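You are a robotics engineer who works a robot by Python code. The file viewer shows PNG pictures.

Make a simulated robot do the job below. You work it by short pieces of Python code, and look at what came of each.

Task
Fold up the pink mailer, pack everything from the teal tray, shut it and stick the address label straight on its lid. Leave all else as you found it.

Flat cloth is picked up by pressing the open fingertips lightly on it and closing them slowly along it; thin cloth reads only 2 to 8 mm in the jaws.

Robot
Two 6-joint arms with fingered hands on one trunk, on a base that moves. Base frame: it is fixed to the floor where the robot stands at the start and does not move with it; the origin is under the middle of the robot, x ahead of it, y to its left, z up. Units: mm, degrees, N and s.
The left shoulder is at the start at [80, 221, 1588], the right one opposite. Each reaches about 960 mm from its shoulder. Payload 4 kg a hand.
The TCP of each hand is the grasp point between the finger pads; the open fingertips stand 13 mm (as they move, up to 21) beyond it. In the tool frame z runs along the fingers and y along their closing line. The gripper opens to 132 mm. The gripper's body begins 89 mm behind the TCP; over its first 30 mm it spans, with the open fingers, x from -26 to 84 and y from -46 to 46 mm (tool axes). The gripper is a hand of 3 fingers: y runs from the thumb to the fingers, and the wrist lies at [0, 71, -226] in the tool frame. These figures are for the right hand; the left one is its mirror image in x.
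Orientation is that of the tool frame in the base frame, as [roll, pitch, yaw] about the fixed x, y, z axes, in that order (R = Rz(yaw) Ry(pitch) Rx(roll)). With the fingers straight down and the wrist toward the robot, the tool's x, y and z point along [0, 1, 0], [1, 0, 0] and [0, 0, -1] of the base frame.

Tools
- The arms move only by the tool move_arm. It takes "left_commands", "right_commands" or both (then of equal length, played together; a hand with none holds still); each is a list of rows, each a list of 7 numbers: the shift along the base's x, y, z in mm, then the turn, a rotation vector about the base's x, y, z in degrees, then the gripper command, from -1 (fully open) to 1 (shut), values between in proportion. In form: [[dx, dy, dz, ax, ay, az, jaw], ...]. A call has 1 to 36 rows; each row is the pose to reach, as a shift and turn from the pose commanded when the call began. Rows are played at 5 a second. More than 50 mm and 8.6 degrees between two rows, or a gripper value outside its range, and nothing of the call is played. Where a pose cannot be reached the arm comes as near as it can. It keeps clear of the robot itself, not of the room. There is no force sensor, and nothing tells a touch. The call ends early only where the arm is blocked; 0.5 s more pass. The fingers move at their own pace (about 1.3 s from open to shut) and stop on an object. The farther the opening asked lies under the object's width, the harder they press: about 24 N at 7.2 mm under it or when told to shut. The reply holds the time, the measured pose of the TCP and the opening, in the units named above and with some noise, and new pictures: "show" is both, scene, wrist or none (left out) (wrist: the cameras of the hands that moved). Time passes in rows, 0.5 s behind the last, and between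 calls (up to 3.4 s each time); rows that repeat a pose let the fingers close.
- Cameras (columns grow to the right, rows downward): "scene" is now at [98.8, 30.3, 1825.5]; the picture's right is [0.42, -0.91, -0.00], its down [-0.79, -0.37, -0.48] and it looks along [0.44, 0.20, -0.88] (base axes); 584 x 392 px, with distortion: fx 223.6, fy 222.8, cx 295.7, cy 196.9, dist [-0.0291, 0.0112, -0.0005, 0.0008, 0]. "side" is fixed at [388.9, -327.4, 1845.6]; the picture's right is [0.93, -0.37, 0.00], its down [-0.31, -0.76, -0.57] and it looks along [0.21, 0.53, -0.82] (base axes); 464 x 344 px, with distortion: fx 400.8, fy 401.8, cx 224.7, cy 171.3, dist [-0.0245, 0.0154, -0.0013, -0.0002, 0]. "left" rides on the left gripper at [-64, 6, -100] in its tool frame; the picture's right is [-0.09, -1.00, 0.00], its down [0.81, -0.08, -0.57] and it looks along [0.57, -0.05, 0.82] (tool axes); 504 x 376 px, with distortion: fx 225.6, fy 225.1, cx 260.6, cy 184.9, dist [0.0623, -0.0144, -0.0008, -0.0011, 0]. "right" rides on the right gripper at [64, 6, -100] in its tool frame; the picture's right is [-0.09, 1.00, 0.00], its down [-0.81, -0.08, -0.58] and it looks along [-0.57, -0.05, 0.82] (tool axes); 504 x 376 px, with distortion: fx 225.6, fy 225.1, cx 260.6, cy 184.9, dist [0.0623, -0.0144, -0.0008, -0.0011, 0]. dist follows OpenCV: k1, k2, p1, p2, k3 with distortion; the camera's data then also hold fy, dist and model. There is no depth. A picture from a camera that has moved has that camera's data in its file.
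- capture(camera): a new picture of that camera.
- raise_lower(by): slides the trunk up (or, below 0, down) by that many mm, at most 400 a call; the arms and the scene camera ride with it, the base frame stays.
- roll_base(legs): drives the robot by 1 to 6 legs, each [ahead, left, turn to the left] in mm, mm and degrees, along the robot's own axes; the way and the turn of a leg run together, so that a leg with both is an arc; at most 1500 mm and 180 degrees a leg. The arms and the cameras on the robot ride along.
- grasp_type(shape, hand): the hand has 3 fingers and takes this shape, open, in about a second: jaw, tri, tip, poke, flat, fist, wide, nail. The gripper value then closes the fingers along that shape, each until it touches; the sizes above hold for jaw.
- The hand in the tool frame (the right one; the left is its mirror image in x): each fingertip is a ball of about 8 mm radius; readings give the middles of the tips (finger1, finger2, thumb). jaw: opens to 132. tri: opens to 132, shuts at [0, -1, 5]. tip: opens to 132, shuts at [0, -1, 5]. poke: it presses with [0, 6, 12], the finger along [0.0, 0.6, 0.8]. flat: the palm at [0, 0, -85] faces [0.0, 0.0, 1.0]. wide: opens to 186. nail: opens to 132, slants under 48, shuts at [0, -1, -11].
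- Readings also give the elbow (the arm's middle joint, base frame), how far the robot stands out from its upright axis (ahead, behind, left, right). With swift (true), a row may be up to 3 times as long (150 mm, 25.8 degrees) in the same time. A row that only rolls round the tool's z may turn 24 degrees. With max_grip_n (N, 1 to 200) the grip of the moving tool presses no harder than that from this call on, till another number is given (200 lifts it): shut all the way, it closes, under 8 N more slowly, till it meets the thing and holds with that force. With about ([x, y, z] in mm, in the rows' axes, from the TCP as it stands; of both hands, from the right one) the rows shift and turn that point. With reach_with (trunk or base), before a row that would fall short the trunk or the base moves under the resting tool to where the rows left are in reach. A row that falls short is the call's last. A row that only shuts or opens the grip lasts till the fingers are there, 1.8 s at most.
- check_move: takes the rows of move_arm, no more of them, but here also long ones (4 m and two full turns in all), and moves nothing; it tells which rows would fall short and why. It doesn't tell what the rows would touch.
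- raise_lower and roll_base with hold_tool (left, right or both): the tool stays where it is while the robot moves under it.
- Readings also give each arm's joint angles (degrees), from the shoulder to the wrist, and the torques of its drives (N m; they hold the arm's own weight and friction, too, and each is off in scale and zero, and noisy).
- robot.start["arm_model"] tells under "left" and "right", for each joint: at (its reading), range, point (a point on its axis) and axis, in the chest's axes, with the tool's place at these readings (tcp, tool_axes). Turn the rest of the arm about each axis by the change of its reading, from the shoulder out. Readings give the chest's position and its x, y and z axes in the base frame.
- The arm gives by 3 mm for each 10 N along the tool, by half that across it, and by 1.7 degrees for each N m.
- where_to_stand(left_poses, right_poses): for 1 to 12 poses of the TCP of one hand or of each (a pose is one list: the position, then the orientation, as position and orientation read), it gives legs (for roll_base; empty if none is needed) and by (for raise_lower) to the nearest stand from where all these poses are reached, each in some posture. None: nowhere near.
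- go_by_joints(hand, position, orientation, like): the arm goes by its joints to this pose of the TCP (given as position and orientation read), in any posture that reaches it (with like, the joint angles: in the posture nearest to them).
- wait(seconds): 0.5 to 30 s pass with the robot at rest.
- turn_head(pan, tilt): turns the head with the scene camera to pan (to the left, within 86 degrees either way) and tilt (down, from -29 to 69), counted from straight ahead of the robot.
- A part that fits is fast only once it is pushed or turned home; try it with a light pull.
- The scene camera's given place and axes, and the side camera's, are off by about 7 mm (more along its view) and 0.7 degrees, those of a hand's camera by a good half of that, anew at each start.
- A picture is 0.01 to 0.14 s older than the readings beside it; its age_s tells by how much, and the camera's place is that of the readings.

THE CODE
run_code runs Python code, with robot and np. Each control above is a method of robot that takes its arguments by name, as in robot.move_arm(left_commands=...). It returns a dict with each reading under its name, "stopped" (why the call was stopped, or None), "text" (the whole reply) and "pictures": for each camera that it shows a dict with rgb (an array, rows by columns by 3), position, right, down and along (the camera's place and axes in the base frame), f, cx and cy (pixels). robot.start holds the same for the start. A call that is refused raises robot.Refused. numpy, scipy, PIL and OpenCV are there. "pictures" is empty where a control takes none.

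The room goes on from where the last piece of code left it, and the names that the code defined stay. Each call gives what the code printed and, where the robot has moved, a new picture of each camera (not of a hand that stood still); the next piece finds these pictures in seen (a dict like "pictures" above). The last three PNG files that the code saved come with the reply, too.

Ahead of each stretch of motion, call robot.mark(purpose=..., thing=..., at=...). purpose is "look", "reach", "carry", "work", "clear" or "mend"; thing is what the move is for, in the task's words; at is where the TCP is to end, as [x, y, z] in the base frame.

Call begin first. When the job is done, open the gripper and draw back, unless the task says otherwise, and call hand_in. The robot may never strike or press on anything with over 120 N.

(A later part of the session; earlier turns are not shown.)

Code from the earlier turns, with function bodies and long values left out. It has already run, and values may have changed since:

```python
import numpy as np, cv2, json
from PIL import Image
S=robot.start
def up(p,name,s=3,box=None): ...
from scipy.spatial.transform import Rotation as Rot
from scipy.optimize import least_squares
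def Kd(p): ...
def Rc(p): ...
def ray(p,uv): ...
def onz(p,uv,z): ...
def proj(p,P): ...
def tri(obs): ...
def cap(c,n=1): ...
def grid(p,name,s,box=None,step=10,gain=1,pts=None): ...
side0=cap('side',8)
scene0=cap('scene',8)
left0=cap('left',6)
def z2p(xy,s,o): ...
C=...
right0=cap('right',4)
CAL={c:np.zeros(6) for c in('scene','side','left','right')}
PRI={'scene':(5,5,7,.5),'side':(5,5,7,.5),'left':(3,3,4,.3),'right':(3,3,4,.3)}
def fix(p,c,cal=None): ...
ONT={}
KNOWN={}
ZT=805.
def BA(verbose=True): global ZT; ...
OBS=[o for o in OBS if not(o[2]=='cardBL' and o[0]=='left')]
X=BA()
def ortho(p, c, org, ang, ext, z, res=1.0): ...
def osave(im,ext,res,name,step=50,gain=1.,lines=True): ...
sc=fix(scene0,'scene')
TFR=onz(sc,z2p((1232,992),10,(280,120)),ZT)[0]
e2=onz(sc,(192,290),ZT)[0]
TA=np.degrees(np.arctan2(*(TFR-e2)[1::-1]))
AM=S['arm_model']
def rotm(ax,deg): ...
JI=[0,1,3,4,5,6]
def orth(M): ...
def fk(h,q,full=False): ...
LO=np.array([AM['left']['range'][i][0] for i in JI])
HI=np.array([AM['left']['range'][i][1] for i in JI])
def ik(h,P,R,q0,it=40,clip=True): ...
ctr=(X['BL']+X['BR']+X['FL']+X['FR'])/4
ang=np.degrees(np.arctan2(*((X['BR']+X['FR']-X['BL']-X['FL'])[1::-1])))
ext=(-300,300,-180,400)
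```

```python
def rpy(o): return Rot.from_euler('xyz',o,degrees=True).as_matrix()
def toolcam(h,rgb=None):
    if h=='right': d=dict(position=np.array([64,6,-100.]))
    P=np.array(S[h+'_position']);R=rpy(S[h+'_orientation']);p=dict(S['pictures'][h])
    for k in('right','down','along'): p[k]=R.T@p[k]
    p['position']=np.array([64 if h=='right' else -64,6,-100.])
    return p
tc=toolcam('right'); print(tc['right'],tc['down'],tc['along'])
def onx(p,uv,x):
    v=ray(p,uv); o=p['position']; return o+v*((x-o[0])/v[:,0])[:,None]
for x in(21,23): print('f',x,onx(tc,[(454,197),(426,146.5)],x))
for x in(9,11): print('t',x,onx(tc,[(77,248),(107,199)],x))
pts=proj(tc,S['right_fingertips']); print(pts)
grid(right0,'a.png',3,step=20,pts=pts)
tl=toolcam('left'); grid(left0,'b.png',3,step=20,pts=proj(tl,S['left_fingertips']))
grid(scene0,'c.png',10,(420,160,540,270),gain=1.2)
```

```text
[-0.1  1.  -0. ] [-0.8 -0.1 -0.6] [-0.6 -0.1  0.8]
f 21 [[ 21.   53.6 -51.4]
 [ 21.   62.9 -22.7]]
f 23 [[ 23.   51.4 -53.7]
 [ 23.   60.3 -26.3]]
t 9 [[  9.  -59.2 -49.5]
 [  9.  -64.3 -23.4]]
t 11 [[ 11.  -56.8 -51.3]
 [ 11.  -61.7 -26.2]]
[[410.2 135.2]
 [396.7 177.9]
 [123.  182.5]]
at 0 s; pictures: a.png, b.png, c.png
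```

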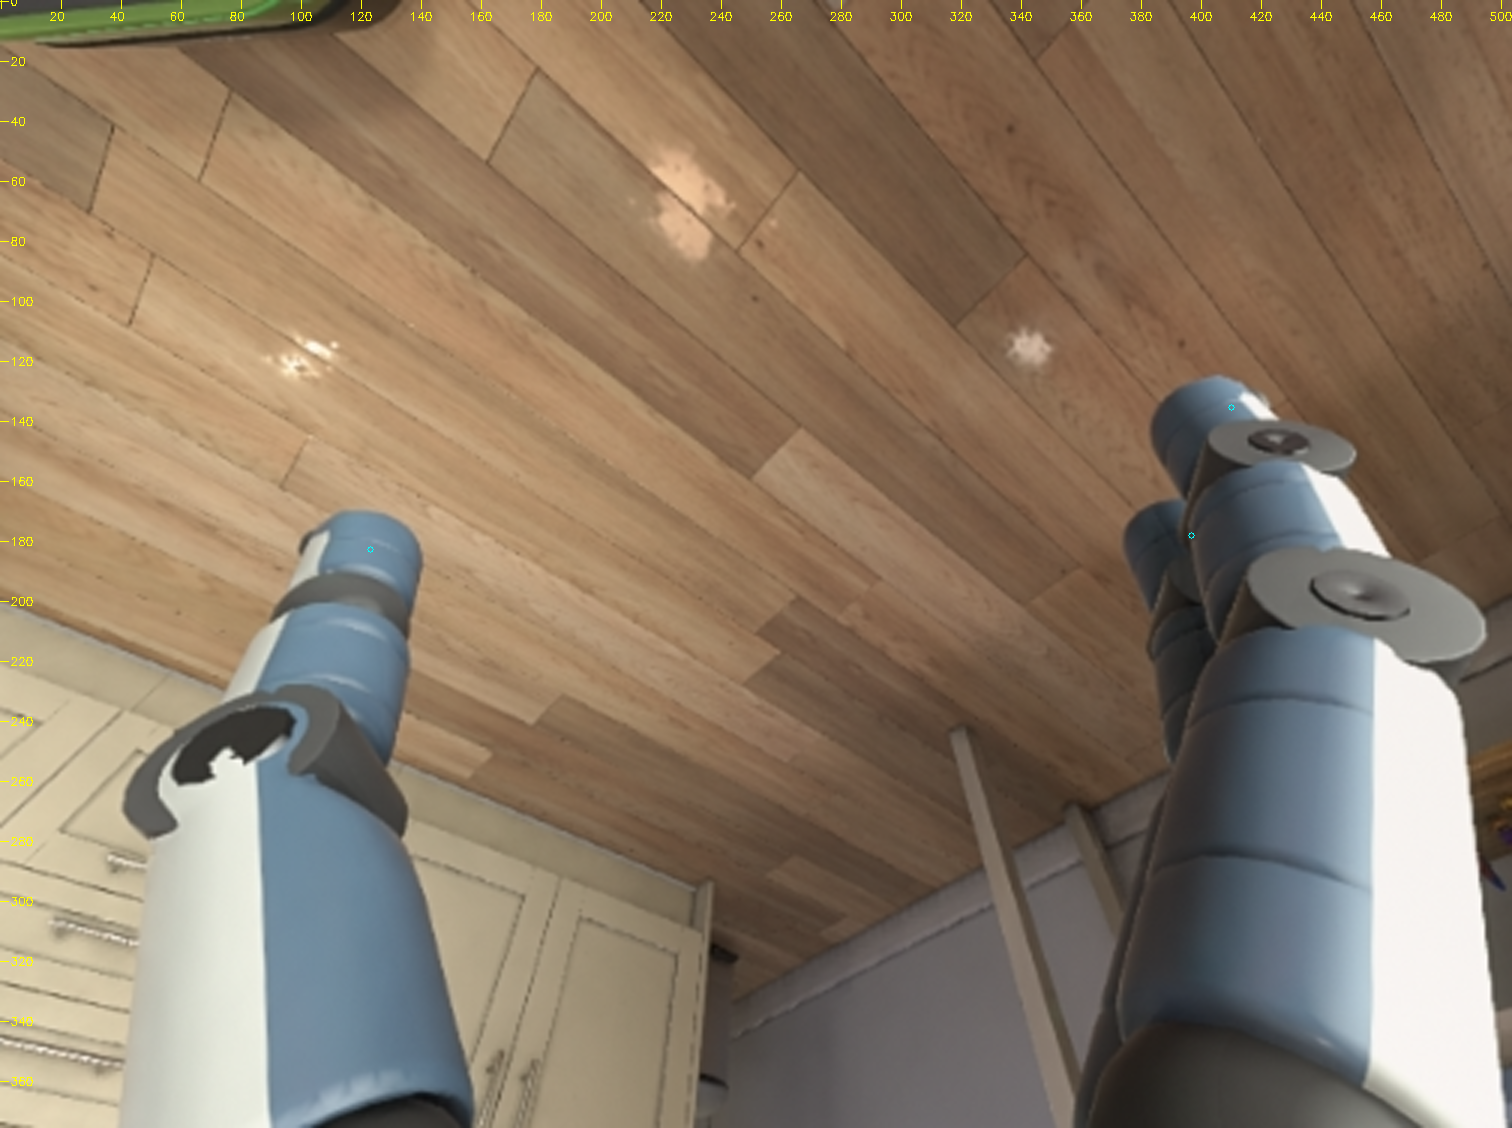

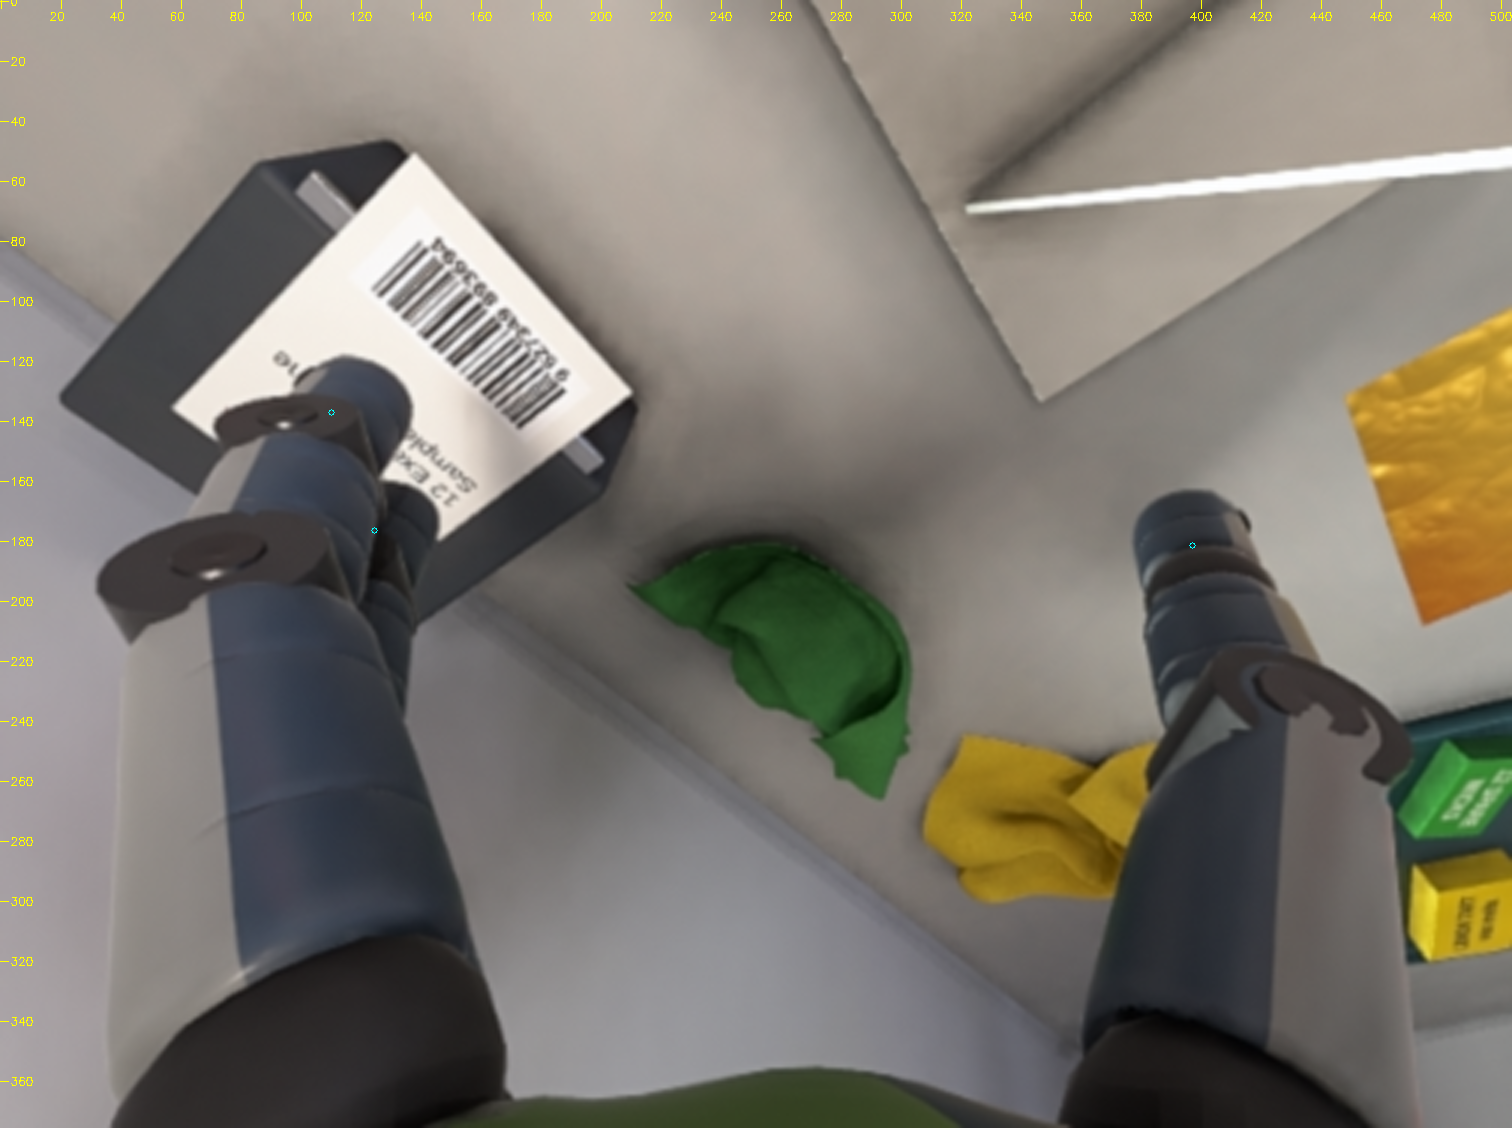

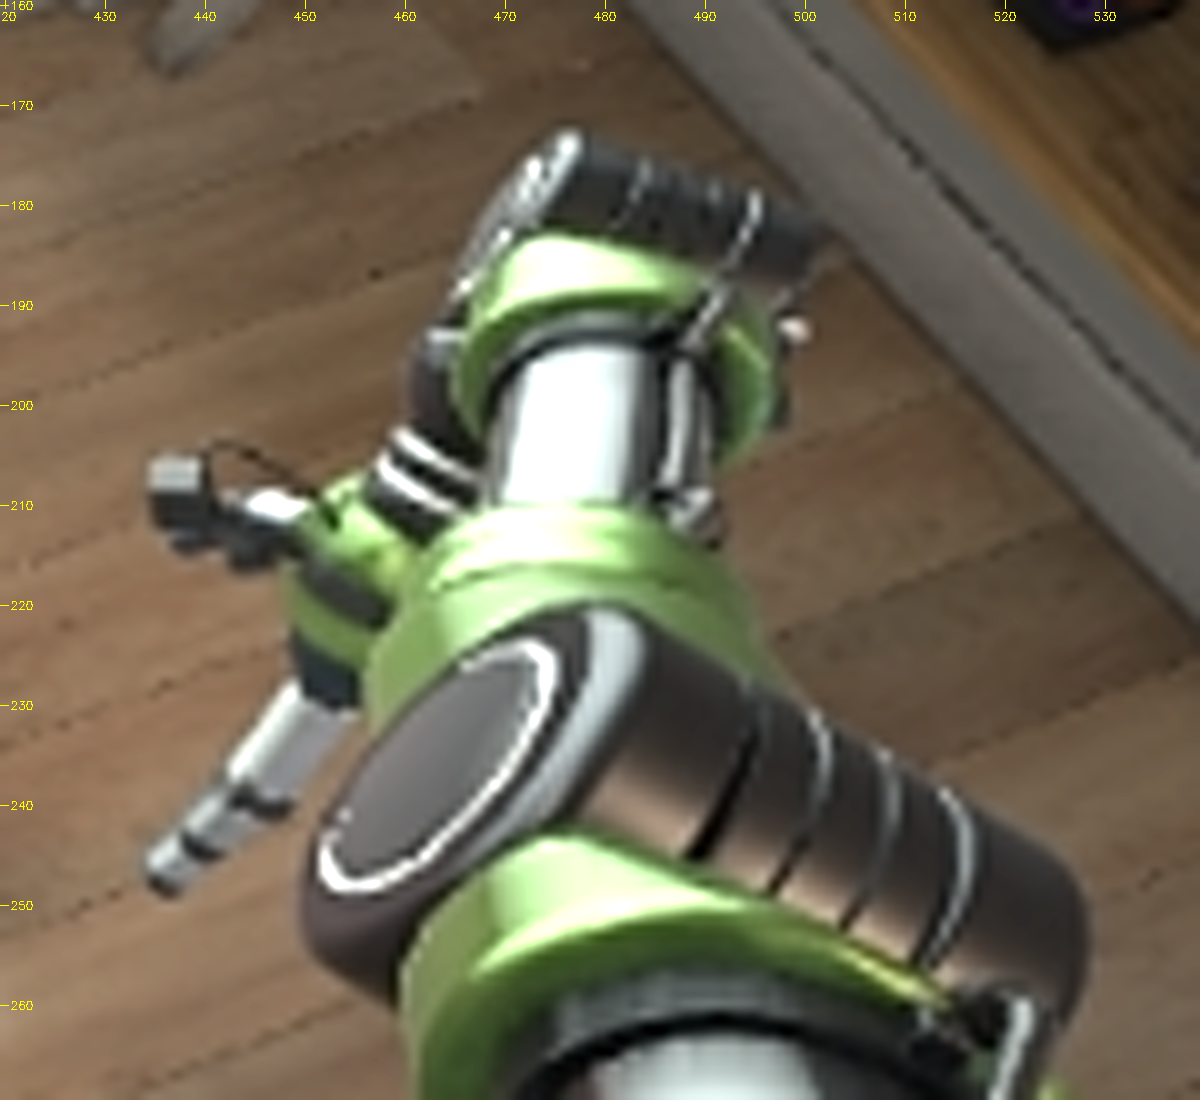

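```python
def unit(v): v=np.array(v,float); return v/np.linalg.norm(v)
def Rz(a): return rotm([0,0,1],a)
def ori(z,y):
    z=unit(z); y=np.array(y,float); y=unit(y-z*(y@z)); return np.array([np.cross(y,z),y,z]).T
TA=-46.4; TO=np.array([697.,-283.,0])
def T2W(p): return TO+Rz(TA)@np.array(p,float)
def W2T(p): return (np.array(p,float)-TO)@Rz(TA)
class Fr:
    def __init__(s,o,a): s.o=np.array(o,float); s.a=a; s.R=Rz(a)
    def p(s,p): return s.o+np.array(p,float)@s.R.T
    def inv(s,p): return (np.array(p,float)-s.o)@s.R
    def pose(s,p,z,y): return (s.p(p),s.R@ori(z,y))
def stance(s,d,h,drop): # chest pose
    return (T2W([s,d,1586-drop]),Rz(TA+90+h))
def ikw(h,st,pose,q0,it=60):
    return ik(h,st[1].T@(pose[0]-st[0]),st[1].T@pose[1],q0,it)
def ikall(h,st,pose):
    # both wrist families
    out=[]
    for q0 in([0,45,40,0,-70,0],[0,45,40,80,-70,80],[0,45,40,-80,-70,-80],[0,45,40,80,-70,-80],[0,45,40,-80,-70,80],[0,45,40,0,60,0],[0,45,40,90,60,90],[0,45,40,-90,60,-90]):
        q,e=ikw(h,st,pose,q0)
        if e<1 and not any(np.abs(q-o).max()<3 for o in out): out.append(q)
    return out
def marg(q): return float(np.minimum(q-LO,HI-q).min())
B0=Fr([ctr[0],ctr[1],ZT],ang); B1=Fr(T2W([-118,70,ZT]),TA+6)
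print(W2T(B0.o),B0.a-TA)
def keyposes():
    L={'press0':B0.pose([-45,-5,15],[0,0,-1],[1,0,0]),'press1':B1.pose([-45,-5,15],[0,0,-1],[1,0,0]),'press1o':B1.pose([-45,-5,15],[0,0,-1],[-1,0,0])}
    R={}
    for D,g in((L,-1),(R,1)):
        D['ear0']=B1.pose([g*165,0,45],[-g*.7,0,-.7],[0,1,0]); D['ear1']=B1.pose([g*101,0,45],[-g*.5,0,-.85],[0,1,0])
        D['peg0']=B1.pose([g*235,-62,-15],[0,.87,-.5],[g,0,0]); D['peg1']=B1.pose([g*130,-50,120],[-g*.2,.6,-.77],[g,0,0]); D['strad']=B1.pose([g*116,0,40],[0,0,-1],[g,0,0])
    R['fw0']=B1.pose([70,-130,-15],[0,.94,-.34],[0,0,1]); R['fw1']=B1.pose([70,-55,55],[0,.9,-.45],[0,0,1])
    for psi in(0,-30):
      for b in(0,40,80):
        M=rotm([1,0,0],b); z=Rz(-psi)@np.array([-1,0,0.])
        R['wing%d_%d'%(psi,b)]=B1.pose(np.array([0,77,2])+rotm([1,0,0],b*1.15)@np.array([160,158,0]),M@z,M@np.array([0,0,1.]))
    return L,R
L,R=keyposes()
for stp in[(-60,-450,6,100),(-60,-450,6,250)]:
    st=stance(*stp); print(stp)
    for h,D in(('left',L),('right',R)):
        for k,p in D.items(): print(' ',h,k,[np.round(q).astype(int).tolist() for q in ikall(h,st,p)])
```

```text
[-200.2  202.1  813.2] 21.17501584131889
(-60, -450, 6, 100)
  left press0 []
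  left press1 [[-29, 22, 58, -35, -100, -61], [-29, 22, 58, 145, 100, 119]]
  left press1o [[-13, 12, 71, 40, -77, 96], [-13, 12, 71, -140, 77, -84]]
  left ear0 []
  left ear1 []
  left peg0 [[25, -16, 76, 79, -62, -3]]
  left peg1 [[6, -17, 110, 58, -74, 58], [6, -17, 110, -122, 74, -122]]
  left strad [[-4, 11, 78, 40, -86, 92], [-4, 11, 78, -140, 86, -88]]
  right ear0 []
  right ear1 []
  right peg0 [[23, -17, 76, 80, -60, -3]]
  right peg1 [[4, -17, 110, 58, -73, 59], [4, -17, 110, -122, 73, -121]]
  right strad [[-5, 11, 78, 40, -86, 93], [-5, 11, 78, -140, 86, -87]]
  right fw0 [[-50, -20, 85, -31, -49, 67], [-50, -20, 85, 149, 49, -113]]
  right fw1 [[-35, -15, 98, -15, -64, 39]]
  right wing0_0 []
  right wing0_40 []
  right wing0_80 [[20, 22, 45, 92, -69, 166], [20, 22, 45, -88, 69, -15]]
  right wing-30_0 []
  right wing-30_40 []
  right wing-30_80 [[16, 17, 72, -122, 68, 0]]
(-60, -450, 6, 250)
  left press0 [[-17, 40, 52, -36, -112, -66], [-17, 40, 52, 144, 112, 114]]
  left press1 []
  left press1o [[-13, 12, 96, 39, -96, 112], [-13, 12, 96, -141, 96, -68]]
  left ear0 []
  left ear1 []
  left peg0 [[25, -26, 110, 68, -69, 23], [25, -26, 110, -112, 69, -157]]
  left peg1 [[6, -13, 132, 55, -89, 80], [6, -13, 132, -125, 89, -100]]
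  left strad [[-4, 13, 100, 42, -105, 108], [-4, 13, 100, -138, 105, -72]]
  right ear0 []
  right ear1 []
  right peg0 [[23, -26, 110, 68, -67, 24], [23, -26, 110, -112, 67, -156]]
  right peg1 [[4, -13, 132, 54, -88, 81], [4, -13, 132, -126, 88, -99]]
  right strad [[-5, 13, 100, 41, -105, 109], [-5, 13, 100, -139, 105, -71]]
  right fw0 [[-50, -28, 116, -24, -70, 55]]
  right fw1 [[-35, -16, 123, -13, -88, 33]]
  right wing0_0 []
  right wing0_40 [[15, 43, 36, 62, -73, -141], [15, 43, 36, -118, 73, 39]]
  right wing0_80 [[20, 15, 82, 81, -71, -163], [20, 15, 82, -99, 71, 17]]
  right wing-30_0 []
  right wing-30_40 []
  right wing-30_80 [[16, 19, 94, 53, -82, -159], [16, 19, 94, -127, 82, 21]]
at 0 s; pictures: none, as the robot has not moved
```

```python
def fam1(h,st,pose):
    # analytic-ish: try seeds, return family with q6<0 ignoring wrist limits
    best=None
    for q0 in([0,25,60,0,-70,0],[0,25,60,80,-70,120],[0,25,60,-80,-70,-120]):
        q,e=ik(h,st[1].T@(pose[0]-st[0]),st[1].T@pose[1],q0,80,clip=False)
        if e<1 and q[2]>0:
            if q[4]>0: q[3]+=180;q[4]*=-1;q[5]+=180
            q=(q+180)%360-180; return q
    return None
def show(h,st,D):
    for k,p in D.items():
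        q=fam1(h,st,p); print('  ',h,k,None if q is None else np.round(q).astype(int).tolist(), '' if q is None or marg(q)>3 else '  <<<')
D={}
for t in(20,35,50,65):
    z=[-np.sin(np.radians(t)),0,-np.cos(np.radians(t))]
    D['earB%d'%t]=B1.pose([150,0,45],z,[0,-1,0]); D['earF%d'%t]=B1.pose([150,0,45],z,[0,1,0])
for psi in(0,30,60):
  for sg in(1,-1):
    for b in(0,40,80):
        M=rotm([1,0,0],b); z=Rz(-psi)@np.array([-1,0,0.])
        D['wing%d_%d_%d'%(psi,sg,b)]=B1.pose(np.array([0,77,2])+rotm([1,0,0],b*1.15)@np.array([160,158,0]),M@z,M@np.array([0,0,sg*1.]))
for stp in[(-60,-450,6,100),(0,-400,6,250)]:
    print(stp); show('right',stance(*stp),D)
```

```text
(-60, -450, 6, 100)
   right earB20 [0, -1, 90, 20, -50, 179]   <<<
   right earF20 [0, 24, 58, 18, -122, -4]   <<<
   right earB35 [8, 1, 84, 43, -51, 167] 
   right earF35 [6, 26, 49, 25, -120, -15]   <<<
   right earB50 [15, 4, 73, 63, -55, 157] 
   right earF50 [11, 35, 26, 30, -114, -31]   <<<
   right earB65 [19, 9, 57, 80, -61, 147] 
   right earF65 None 
   right wing0_1_0 None 
   right wing0_1_40 None 
   right wing0_1_80 [20, 22, 45, 92, -69, 166] 
   right wing0_-1_0 None 
   right wing0_-1_40 None 
   right wing0_-1_80 None 
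   right wing30_1_0 None 
   right wing30_1_40 None 
   right wing30_1_80 None 
   right wing30_-1_0 None 
   right wing30_-1_40 None 
   right wing30_-1_80 None 
   right wing60_1_0 None 
   right wing60_1_40 None 
   right wing60_1_80 None 
   right wing60_-1_0 None 
   right wing60_-1_40 None 
   right wing60_-1_80 None 
(0, -400, 6, 250)
   right earB20 [-11, -4, 119, 8, -72, -161] 
   right earF20 [-8, 17, 93, 36, -144, 24]   <<<
   right earB35 [-2, -6, 116, 27, -67, -166] 
   right earF35 [-1, 15, 91, 47, -141, 16]   <<<
   right earB50 [6, -7, 110, 46, -63, -172]   <<<
   right earF50 [4, 15, 85, 55, -139, 7]   <<<
   right earB65 [11, -7, 102, 65, -62, -180]   <<<
   right earF65 [8, 15, 75, 63, -137, -3]   <<<
   right wing0_1_0 None 
   right wing0_1_40 [10, 28, 61, 59, -74, -129] 
   right wing0_1_80 [13, 5, 94, 78, -65, -159] 
   right wing0_-1_0 None 
   right wing0_-1_40 None 
   right wing0_-1_80 [10, 29, 56, 94, -140, 8]   <<<
   right wing30_1_0 [7, 29, 42, 54, -61, -90] 
   right wing30_1_40 [8, 14, 70, 76, -51, -121] 
   right wing30_1_80 [10, 3, 78, 114, -58, -173]   <<<
   right wing30_-1_0 None 
   right wing30_-1_40 None 
   right wing30_-1_80 [7, 38, 19, 96, -144, -29]   <<<
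   right wing60_1_0 [-2, 11, 69, 34, -40, -46] 
   right wing60_1_40 [-2, 5, 73, 111, -22, -132] 
   right wing60_1_80 [-3, 6, 60, 157, -62, 170]   <<<
   right wing60_-1_0 None 
   right wing60_-1_40 None 
   right wing60_-1_80 None
at 0 s; pictures: none, as the robot has not moved
```

```python
from scipy.spatial.transform import Slerp
ST={'r':S}; CMD={}; JAW={'left':-1.,'right':-1.}; LOG=[]
def meas(h,r=None):
    r=r or ST['r']; return np.array(r[h+'_position'],float),rpy(r[h+'_orientation'])
def sync(hs=('left','right')):
    for h in hs: CMD[h]=meas(h)
sync()
def chest():
    r=ST['r']; return np.array(r['chest position'],float),orth(np.array(r['chest axes']).T)
def qnow(h): return np.array(ST['r'][h+'_joint angles'],float)[JI]
def j_of(o): return float(np.clip(1-o/66.,-1,1))
def o_of(j): return (1-j)*66.
def dense(wps,blend=.35,n=24):
    # wps: list of (P,R,jaw[,blend]); rounded corners
    def mix(a,b,t): return (a[0]+(b[0]-a[0])*t, Rot.from_rotvec(Rot.from_matrix(b[1]@a[1].T).as_rotvec()*t).as_matrix()@a[1], a[2]+(b[2]-a[2])*t)
    out=[wps[0][:3]]; cur=wps[0][:3]
    for i in range(1,len(wps)):
        b=(wps[i][3] if len(wps[i])>3 else blend) if i<len(wps)-1 else 0
        A=mix(wps[i],wps[i-1],b) if b>0 else wps[i][:3]
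        out+=[mix(cur,A,t) for t in np.linspace(0,1,n)[1:]]; cur=A
        if b>0:
            Bq=mix(wps[i],wps[i+1],b); out+=[mix(mix(A,wps[i],t),mix(wps[i],Bq,t),t) for t in np.linspace(0,1,n)[1:]]; cur=Bq
    return out
def mixp(a,b,t): return (a[0]+(b[0]-a[0])*t, Rot.from_rotvec(Rot.from_matrix(b[1]@a[1].T).as_rotvec()*t).as_matrix()@a[1], a[2]+(b[2]-a[2])*t)
def cost(d,v,w):
    return np.r_[0,np.cumsum([max(np.linalg.norm(b[0]-a[0])/v,np.degrees(Rot.from_matrix(b[1]@a[1].T).magnitude())/w,abs(b[2]-a[2])/.3,1e-6) for a,b in zip(d,d[1:])])]
def resample(d,v=42,w=7.5,n=None,ease=True):
    c=cost(d,v,w); L=c[-1]
    if n is None: n=max(1,int(np.ceil(L+(1.5 if ease and L>1.5 else 0))))
    st=np.ones(n)
    if ease and n>=4: st[0]=.55; st[-1]=.35; st[-2]=.75
    ts=np.cumsum(st)/st.sum()*L; out=[]
    for t in ts:
        i=min(np.searchsorted(c,t-1e-9),len(d)-1); i=max(i,1); out.append(mixp(d[i-1],d[i],min(1,(t-c[i-1])/(c[i]-c[i-1]))))
    return out
def cur(h): return (CMD[h][0],CMD[h][1],JAW[h])
def path(h,wps,v=42,w=7.5,n=None,start=None,blend=.35,ease=True):
    return resample(dense([start or cur(h)]+list(wps),blend),v,w,n,ease)
def rows(h,ps):
    P,R=CMD[h]; return [[float(x) for x in np.r_[p[0]-P,np.degrees(Rot.from_matrix(p[1]@R.T).as_rotvec()),np.clip(p[2],-1,1)]] for p in ps]
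def handsph(h,o):
    t=np.clip(o/132.,0,1.4); sg=1 if h=='right' else -1; out=[]
    zt=5+8*4*min(t,1)*(1-min(t,1))
    ch=np.array([[30,-88],[38+20*t,-39-8*t],[24+44*t,-12-6*t+(zt-5)*.6],[8.3+66*t,zt]])
    for x,s,nm in((12,1,'f'),(-12,1,'f'),(0,-1,'t')):
        for i in range(3):
            for a in(0,.25,.5,.75):
                p=ch[i]+(ch[i+1]-ch[i])*a; out.append((x,s*p[0],p[1],11-i,nm+'link'))
        out.append((x,s*ch[3][0],ch[3][1],8,nm+'tip'))
    for y in(-20,0,20): out+=[(0,y,-112,28,'palm')]
    out+=[(0,12,-150,45,'body'),(0,35,-180,40,'body'),(sg*66,6,-102,20,'cam'),(sg*40,6,-125,18,'cam'),(0,71,-226,62,'wrist')]
    return np.array([o_[:3] for o_ in out],float),np.array([o_[3] for o_ in out],float),[o_[4] for o_ in out]
def spheres(h,p,q=None,st=None):
    c,r,nm=handsph(h,o_of(p[2])); c=c@p[1].T+p[0]
    if q is not None:
        st=st or chest(); pts=fk(h,q,True)[2]@st[1].T+st[0]
        a=[pts[2]+(pts[4]-pts[2])*t for t in np.linspace(0,.9,7)]+[pts[1]+(pts[2]-pts[1])*t for t in np.linspace(.3,.9,4)]
        c=np.vstack([c,a]); r=np.r_[r,[70]+[55]*6+[60]*4]; nm=nm+['arm']*11
    return c,r,nm
def dpoly(c,poly):
    # distance of points to planar convex polygon
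    poly=np.array(poly,float); n=unit(np.cross(poly[1]-poly[0],poly[2]-poly[1])); h=(c-poly[0])@n; ins=np.ones(len(c),bool); de=np.full(len(c),1e9)
    for a,b in zip(poly,np.roll(poly,-1,0)):
        e=b-a; ins&=np.cross(e,c-a)@n>=0; t=np.clip((c-a)@e/(e@e),0,1); de=np.minimum(de,np.linalg.norm(c-a-t[:,None]*e,axis=1))
    return np.where(ins,np.abs(h),de)
def obst():
    return {'table':[T2W([s,d,ZT]) for s,d in((-1750,0),(0,0),(0,640),(-1750,640))],
     'tablefront':[T2W(p) for p in((-1750,0,ZT),(0,0,ZT),(0,0,ZT-40),(-1750,0,ZT-40))],'tableside':[T2W(p) for p in((0,640,ZT),(0,0,ZT),(0,0,ZT-40),(0,640,ZT-40))],
     'card':[T2W(p) for p in((-922,175,ZT),(-497,175,ZT),(-497,325,ZT+272),(-922,325,ZT+272))],
     'wall':[T2W(p) for p in((-2500,650,0),(1500,650,0),(1500,650,2500),(-2500,650,2500))]}
def sim(plan,extra=None,st=None,q0=None,verbose=True,thr=25):
    st=st or chest(); ob=obst(); res={}; SP={}
    for h,ps in plan.items():
        q=qnow(h) if q0 is None else q0[h]; qs=[]; best={}; SP[h]=[]; emax=0
        for i,p in enumerate(ps):
            q,e=ikw(h,st,p,q); qs.append(q); emax=max(emax,e); c,r,nm=spheres(h,p,q,st); SP[h].append((c,r,nm))
            o2=dict(ob); o2.update((extra(i) if callable(extra) else extra) or {})
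            for k,poly in o2.items():
                d=dpoly(c,poly)-r
                for part in set(nm):
                    m=min(x for x,n_ in zip(d,nm) if n_==part)
                    if m<best.get((k,part),(thr,))[0]: best[(k,part)]=(m,i)
        qs=np.array(qs); res[h]=qs
        if verbose:
            print(h,len(ps),'rows; ik err %.1f'%emax,'margin',np.round(np.minimum(qs-LO,HI-qs).min(0)),'min|q6| %.0f'%np.abs(qs[:,4]).min(),'maxstep %.0f'%(np.abs(np.diff(qs,axis=0)).max() if len(qs)>1 else 0),'end',np.round(qs[-1]))
            print('   ',', '.join('%s/%s %.0f@%d'%(k[0],k[1],v[0],v[1]) for k,v in sorted(best.items())))
    if verbose:
        n=max(len(v) for v in plan.values())
        for h in('left','right'):
            if h not in SP: SP[h]=[spheres(h,cur(h),qnow(h),st)]
        m=(1e9,)
        for i in range(n):
            a=SP['left'][min(i,len(SP['left'])-1)]; b=SP['right'][min(i,len(SP['right'])-1)]
            D=np.linalg.norm(a[0][:,None]-b[0][None],axis=2)-a[1][:,None]-b[1][None]; k=np.unravel_index(D.argmin(),D.shape)
            if D.min()<m[0]: m=(round(D.min()),i,a[2][k[0]],b[2][k[1]])
        print('    hand-hand',m)
    return res
def upd(r):
    ST['r']=r; LOG.append(r); return r
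def report(hs=('left','right')):
    r=ST['r']
    for h in hs:
        P,R=meas(h); print(h,'T',W2T(P),'err',P-CMD[h][0],'rot %.1f'%np.degrees(Rot.from_matrix(R@CMD[h][1].T).magnitude()),'open',r[h+'_opening'],'q',np.round(qnow(h)))
def run(plan,show=None,**kw):
    n=max(len(v) for v in plan.values()); plan={h:list(v)+[v[-1]]*(n-len(v)) for h,v in plan.items()}
    for a in range(0,n,36):
        args={h+'_commands':rows(h,v[a:a+36]) for h,v in plan.items()}
        if show: args['show']=show
        r=upd(robot.move_arm(**args,**kw))
        for h,v in plan.items(): p=v[a:a+36][-1]; CMD[h]=(p[0],p[1]); JAW[h]=p[2]
        if r['stopped']: print('STOPPED',r['stopped'],r['text'][:400]); report(list(plan)); sync(list(plan)); return r
    report(list(plan)); return r
def chk(plan):
    n=max(len(v) for v in plan.values()); plan={h:list(v)+[v[-1]]*(n-len(v)) for h,v in plan.items()}
    print(robot.check_move(**{h+'_commands':rows(h,v[:36]) for h,v in plan.items()})['text'])
def mark(pu,th,P): robot.mark(purpose=pu,thing=th,at=[float(round(x,1)) for x in P])
R1=ori([.3,.25,-.9],[1,.3,0]); R2=ori([.45,.3,-.85],[1,.55,.3])
pl={'left':path('left',[(np.array([465,590,1165.]),R1,-1,.3),(np.array([385,330,1180.]),R2,-1),(np.array([345,270,1065.]),R2,-1)])}
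sim(pl,thr=90); chk(pl)
```

```text
left 15 rows; ik err 174.8 margin [ 66.  42.   6. 137.   0. 127.] min|q6| 115 maxstep 13 end [   3.  -24.  131.    1. -115.   27.]
    card/body 80@0, card/cam 39@0, card/palm 57@0, card/tlink 36@2, card/ttip 39@2
    hand-hand (354, 10, 'arm', 'arm')
left hand would fall short: row 1, 2, 3, 4, 5, 6, 7, 8, 9, 10, 11, 12, 13, 14, 15 (row 1: joint 5 at its end (1 is at the shoulder); short by 12.0 mm and 2.0 degrees; another posture of the arm reaches the last pose; with reach_with the robot looks for a place from which the rows are in reach)
left fingertips at the last pose, as now bent (base frame): [[408.0, 289.0, 1101.0], [396.0, 310.0, 1103.0], [291.0, 241.0, 1023.0]]
at 0 s; pictures: scene, side
```

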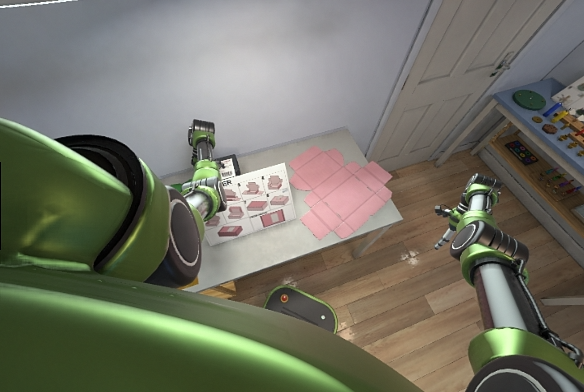

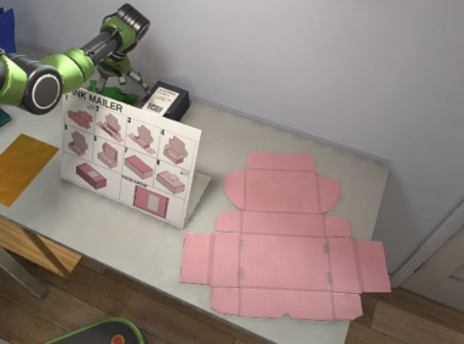

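```python
def fkw(h,q,st=None):
    st=st or chest(); P,R=fk(h,q); return st[0]+st[1]@P, st[1]@R
def jpath(h,wq,v=42,w=7.5,n=None,blend=.35,st=None,q0=None,start=None):
    # wq: list of (pose(P,R) or q, jaw); smooth in joint space, ends exactly on the last pose
    st=st or chest(); s0=start or cur(h); q=ikw(h,st,s0,qnow(h) if q0 is None else q0)[0]; Q=[np.r_[q,s0[2]]]
    for it in wq:
        x=it[0]
        if len(x)==2:
            q,e=ikw(h,st,x,it[2] if len(it)>2 else q)
            if e>1:
                q=fam1(h,st,x); print('jpath: fallback',None if q is None else np.round(q))
        else: q=np.array(x,float)
        Q.append(np.r_[q,it[1]])
    pts=[Q[0]]; c=Q[0]
    for i in range(1,len(Q)):
        b=blend if i<len(Q)-1 else 0; A=Q[i]+(Q[i-1]-Q[i])*b
        pts+=[c+(A-c)*t for t in np.linspace(0,1,25)[1:]]; c=A
        if b:
            Bq=Q[i]+(Q[i+1]-Q[i])*b; pts+=[(1-t)**2*A+2*t*(1-t)*Q[i]+t*t*Bq for t in np.linspace(0,1,25)[1:]]; c=Bq
    d=[fkw(h,p[:6],st)+(p[6],) for p in pts]
    return resample(d,v,w,n)
for q in([41,32,78,-27,-100,-45],[41,25,85,-25,-95,-40],[30,0,110,-10,-75,-20],[15,-20,115,0,-65,-10],[15,-25,105,0,-62,-10]):
    P,R=fkw('left',q); print(q,P,W2T(P),R[:,2].round(2).tolist(),R[:,1].round(2).tolist())
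pl={'left':jpath('left',[([41,30,80,-27,-104,-45],-1),([25,-8,122,-10,-88,-22],-1),([10,-32,112,0,-68,-8],-1)])}
sim(pl,thr=90); chk(pl); print([np.round(W2T(p[0])).tolist() for p in pl['left']])
```

```text
[41, 32, 78, -27, -100, -45] [ 553.5  692.3 1161.5] [-805.3  568.6 1161.5] [0.49, 0.39, -0.78] [0.87, -0.2, 0.44]
[41, 25, 85, -25, -95, -40] [ 544.1  679.  1147.3] [-802.1  552.7 1147.3] [0.56, 0.44, -0.71] [0.83, -0.2, 0.53]
[30, 0, 110, -10, -75, -20] [ 570.2  505.8 1160.3] [-658.7  452.2 1160.3] [0.88, 0.37, -0.31] [0.41, -0.22, 0.89]
[15, -20, 115, 0, -65, -10] [ 506.3  317.9 1068.5] [-566.7  276.4 1068.5] [0.93, 0.13, -0.35] [0.36, -0.04, 0.93]
[15, -25, 105, 0, -62, -10] [429.7 297.4 953.5] [-604.7  206.7  953.5] [0.84, 0.11, -0.53] [0.54, 0.01, 0.84]
left 19 rows; ik err 0.0 margin [ 66.  34.  28. 137.   3. 127.] min|q6| 68 maxstep 8 end [ 10. -32. 112.   0. -68.  -8.]
    card/body 85@0, card/cam 46@0, card/flink 32@13, card/ftip 29@13, card/palm 64@9, card/tlink -8@11, card/ttip -4@12, table/tlink 78@18, table/ttip 74@18, wall/flink 66@4, wall/ftip 63@4
    hand-hand (352, 13, 'arm', 'arm')
every row is in reach
left fingertips at the last pose, as now bent (base frame): [[424.0, 246.0, 1013.0], [423.0, 270.0, 1013.0], [331.0, 258.0, 897.0]]
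[[-811.0, 437.0, 1003.0], [-810.0, 468.0, 1030.0], [-809.0, 494.0, 1061.0], [-807.0, 517.0, 1094.0], [-795.0, 527.0, 1118.0], [-768.0, 519.0, 1128.0], [-735.0, 495.0, 1127.0], [-706.0, 467.0, 1125.0], [-681.0, 435.0, 1129.0], [-659.0, 401.0, 1130.0], [-639.0, 366.0, 1124.0], [-624.0, 332.0, 1108.0], [-614.0, 301.0, 1083.0], [-608.0, 272.0, 1056.0], [-604.0, 241.0, 1029.0], [-604.0, 210.0, 1004.0], [-608.0, 177.0, 980.0], [-612.0, 152.0, 964.0], [-615.0, 140.0, 956.0]]
at 0 s; pictures: scene, side
```

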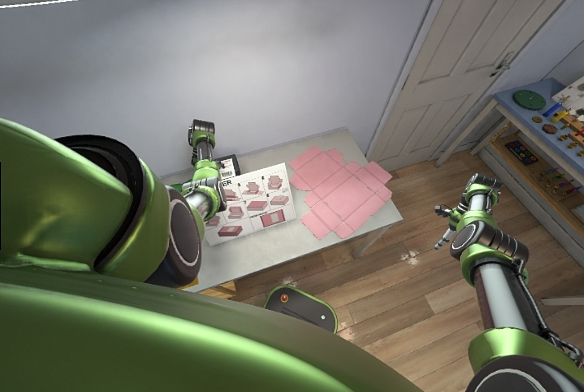

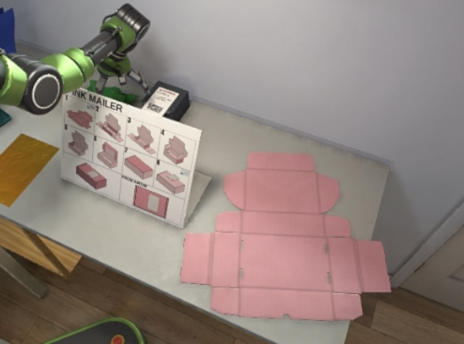

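```python
pl={'left':jpath('left',[([41,24,98,-27,-110,-45],-1),([20,-6,130,-12,-92,-20],-1),([0,-30,124,0,-70,-8],-1)],v=46,w=8)}
sim(pl,thr=90); print([np.round(W2T(p[0])).tolist() for p in pl['left']])
p=pl['left'][-1]; print(p[0],p[1].round(2).tolist())
def wcam(h,p):
    t=toolcam(h); q=dict(t); q['position']=p[0]+p[1]@t['position']
    for k in('right','down','along'): q[k]=p[1]@t[k]
    return q
print(proj(wcam('left',p),[T2W([-830,300,1040]),T2W([-520,240,930]),T2W([-1400,200,830])]))
```

```text
left 18 rows; ik err 0.0 margin [ 66.  36.  19. 137.   2. 127.] min|q6| 70 maxstep 9 end [  0. -30. 124.   0. -70.  -8.]
    card/body 85@0, card/cam 46@0, card/palm 66@0, card/tlink 34@12, card/ttip 30@12, wall/flink 89@4, wall/ftip 86@4
    hand-hand (354, 11, 'arm', 'arm')
[[-811.0, 436.0, 1006.0], [-810.0, 463.0, 1040.0], [-809.0, 484.0, 1078.0], [-808.0, 498.0, 1120.0], [-801.0, 504.0, 1158.0], [-778.0, 498.0, 1185.0], [-740.0, 480.0, 1197.0], [-703.0, 457.0, 1199.0], [-668.0, 429.0, 1204.0], [-637.0, 398.0, 1209.0], [-608.0, 364.0, 1205.0], [-583.0, 330.0, 1191.0], [-563.0, 297.0, 1169.0], [-549.0, 264.0, 1142.0], [-538.0, 230.0, 1116.0], [-533.0, 193.0, 1092.0], [-532.0, 165.0, 1074.0], [-533.0, 151.0, 1066.0]]
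[ 439.3  207.2 1065.6] [[0.13, 0.43, 0.89], [0.99, -0.11, -0.09], [0.06, 0.9, -0.44]]
[[    339.8     532.6]
 [    341.4     163.4]
 [ -91584.2 -148770. ]]
at 0 s; pictures: none, as the robot has not moved
```

```python
for qe in([-8,-34,124,-32,-74,-8],[-8,-34,124,-32,-74,15],[-8,-34,124,-32,-74,30],[-12,-36,126,-40,-78,15]):
    p=fkw('left',qe); print(qe,p[0],W2T(p[0]),p[1][:,2].round(2).tolist(),p[1][:,1].round(2).tolist(),proj(wcam('left',p),[T2W([-830,300,1040]),T2W([-520,240,930])]).tolist())
pl={'left':jpath('left',[([41,24,100,-27,-111,-45],-1),([16,-8,134,-26,-96,-15],-1),([-12,-36,126,-40,-78,15],-1)],v=46,w=8)}
sim(pl,thr=90); print([np.round(W2T(p[0])).tolist() for p in pl['left']])
```

```text
[-8, -34, 124, -32, -74, -8] [ 398.7  263.  1052.5] [-601.1  160.6 1052.5] [0.85, 0.1, -0.52] [0.47, -0.6, 0.64] [[443.473824662821, 363.0741459752162], [287.6653947219084, 51.82749661460653]]
[-8, -34, 124, -32, -74, 15] [ 400.9  294.  1071.1] [-622.   183.5 1071.1] [0.86, 0.32, -0.39] [0.49, -0.34, 0.8] [[357.73578765515333, 309.1152222814733], [337.4453426312654, -48.146506218707]]
[-8, -34, 124, -32, -74, 30] [ 395.   314.9 1080.6] [-641.2  193.7 1080.6] [0.82, 0.47, -0.32] [0.44, -0.16, 0.88] [[320.40708950203066, 276.0339747571677], [408.1719647334521, -136.09307424535766]]
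[-12, -36, 126, -40, -78, 15] [ 386.3  301.2 1088.1] [-637.3  177.9 1088.1] [0.86, 0.36, -0.37] [0.5, -0.47, 0.73] [[387.209360486082, 272.4782755481231], [324.05983102921493, -105.36447513962864]]
left 17 rows; ik err 0.0 margin [ 66.  30.  15. 124.   2. 127.] min|q6| 78 maxstep 9 end [-12. -36. 126. -40. -78.  15.]
    card/body 85@0, card/cam 46@0, card/palm 66@0, card/tlink 54@12, card/ttip 49@12, wall/flink 88@4, wall/ftip 85@4
    hand-hand (355, 10, 'arm', 'arm')
[[-811.0, 436.0, 1007.0], [-810.0, 462.0, 1040.0], [-809.0, 483.0, 1078.0], [-808.0, 497.0, 1119.0], [-804.0, 504.0, 1160.0], [-788.0, 498.0, 1191.0], [-756.0, 479.0, 1208.0], [-722.0, 452.0, 1212.0], [-692.0, 421.0, 1218.0], [-667.0, 387.0, 1224.0], [-646.0, 349.0, 1219.0], [-631.0, 313.0, 1201.0], [-624.0, 281.0, 1172.0], [-622.0, 249.0, 1143.0], [-626.0, 215.0, 1115.0], [-633.0, 190.0, 1096.0], [-637.0, 178.0, 1088.0]]
at 0 s; pictures: none, as the robot has not moved
```

```python
pl={'left':jpath('left',[([41,24,100,-27,-111,-45],-1),([16,-8,134,-26,-96,-15],-1),([-12,-36,125,-42,-78,-6],-1)],v=46,w=8)}
sim(pl,thr=90); p=pl['left'][-1]; print(proj(wcam('left',p),[T2W([-830,300,1040]),T2W([-520,240,930])]).tolist())
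mark('reach','pink mailer',p[0]); run(pl)
left1=cap('left',6); scene1=cap('scene',6); side1=cap('side',6)
grid(left1,'a.png',3,step=20)
```

```text
left 17 rows; ik err 0.0 margin [ 66.  30.  16. 122.   2. 127.] min|q6| 78 maxstep 9 end [-12. -36. 125. -42. -78.  -6.]
    card/body 86@0, card/cam 46@0, card/palm 67@0, card/tlink 50@11, card/ttip 46@11, wall/flink 89@3, wall/ftip 86@4
    hand-hand (355, 10, 'arm', 'arm')
[[450.8543363904041, 295.60969223045674], [256.74133763062764, 10.903279589737735]]
left T [-625.9  160.2 1066. ] err [ 0.1 -0.8  2.8] rot 0.4 open 132.0 q [-13. -36. 125. -42. -79.  -5.]
at 5 s; pictures: scene, left, side, a.png
```

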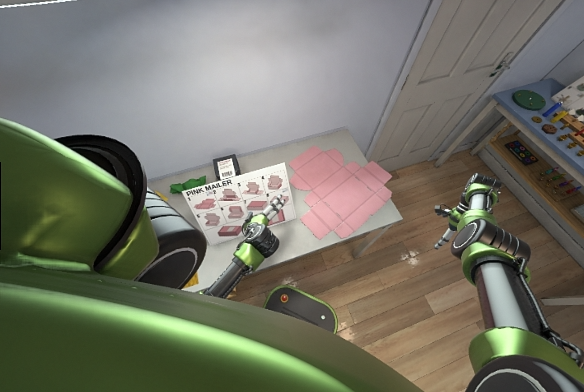

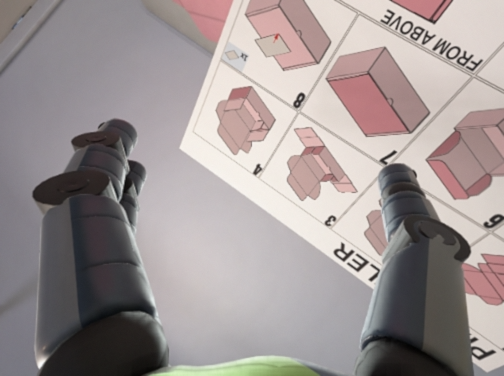

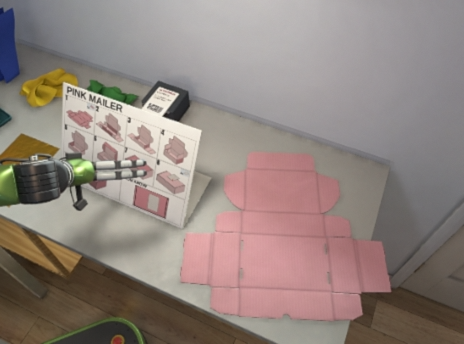

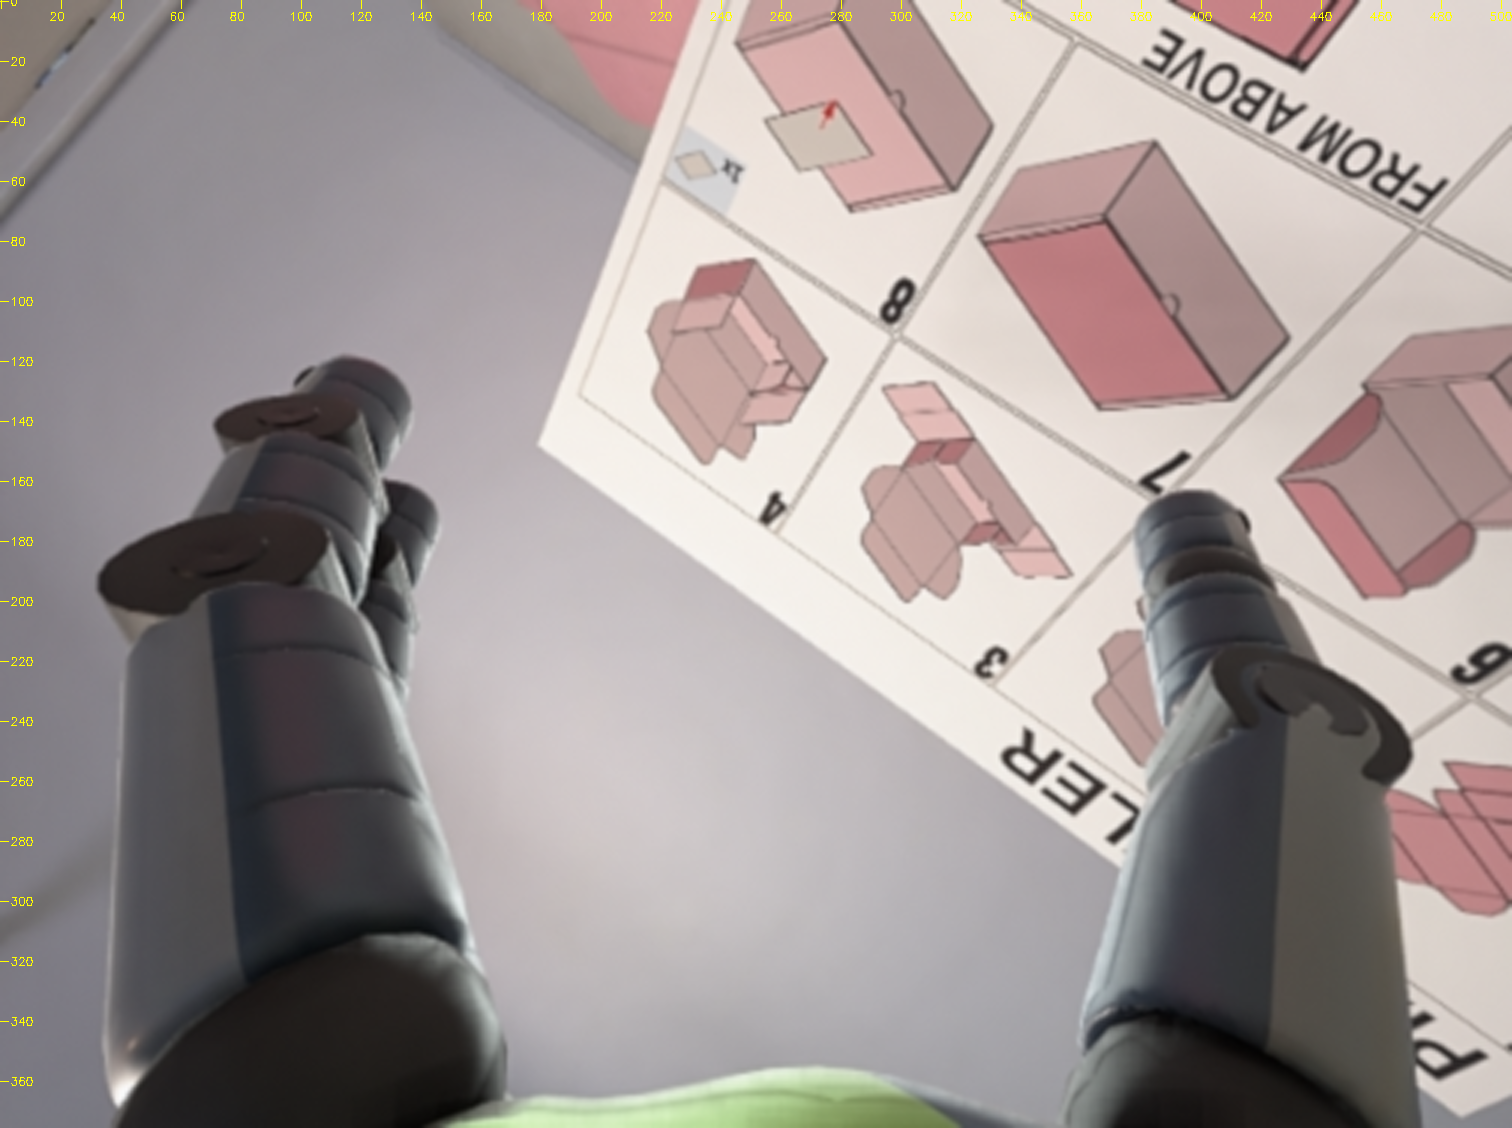

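```python
def tips(h,r=None):
    r=r or ST['r']; P,R=meas(h,r); return P+np.array(r[h+'_fingertips'])@R.T
tp=tips('left'); print(tp,proj(fix(side1,'side'),tp),proj(fix(scene1,'scene'),tp))
grid(side1,'a.png',10,(40,70,170,220),pts=proj(fix(side1,'side'),tp))
grid(scene1,'b.png',10,(170,145,300,265),pts=proj(fix(scene1,'scene'),tp))
print(proj(fix(left1,'left'),[X['cardTR'],X['lidL']]))
```

```text
[[ 418.4  221.7 1094.1]
 [ 424.5  238.  1109.2]
 [ 348.2  334.2 1024.3]] [[142.1 172.5]
 [141.7 162.3]
 [107.6 162.7]] [[283.2 200.4]
 [279.7 195.5]
 [250.5 212.3]]
[[181.8 147.9]
 [255.6  26.4]]
at 5 s; pictures: a.png, b.png
```

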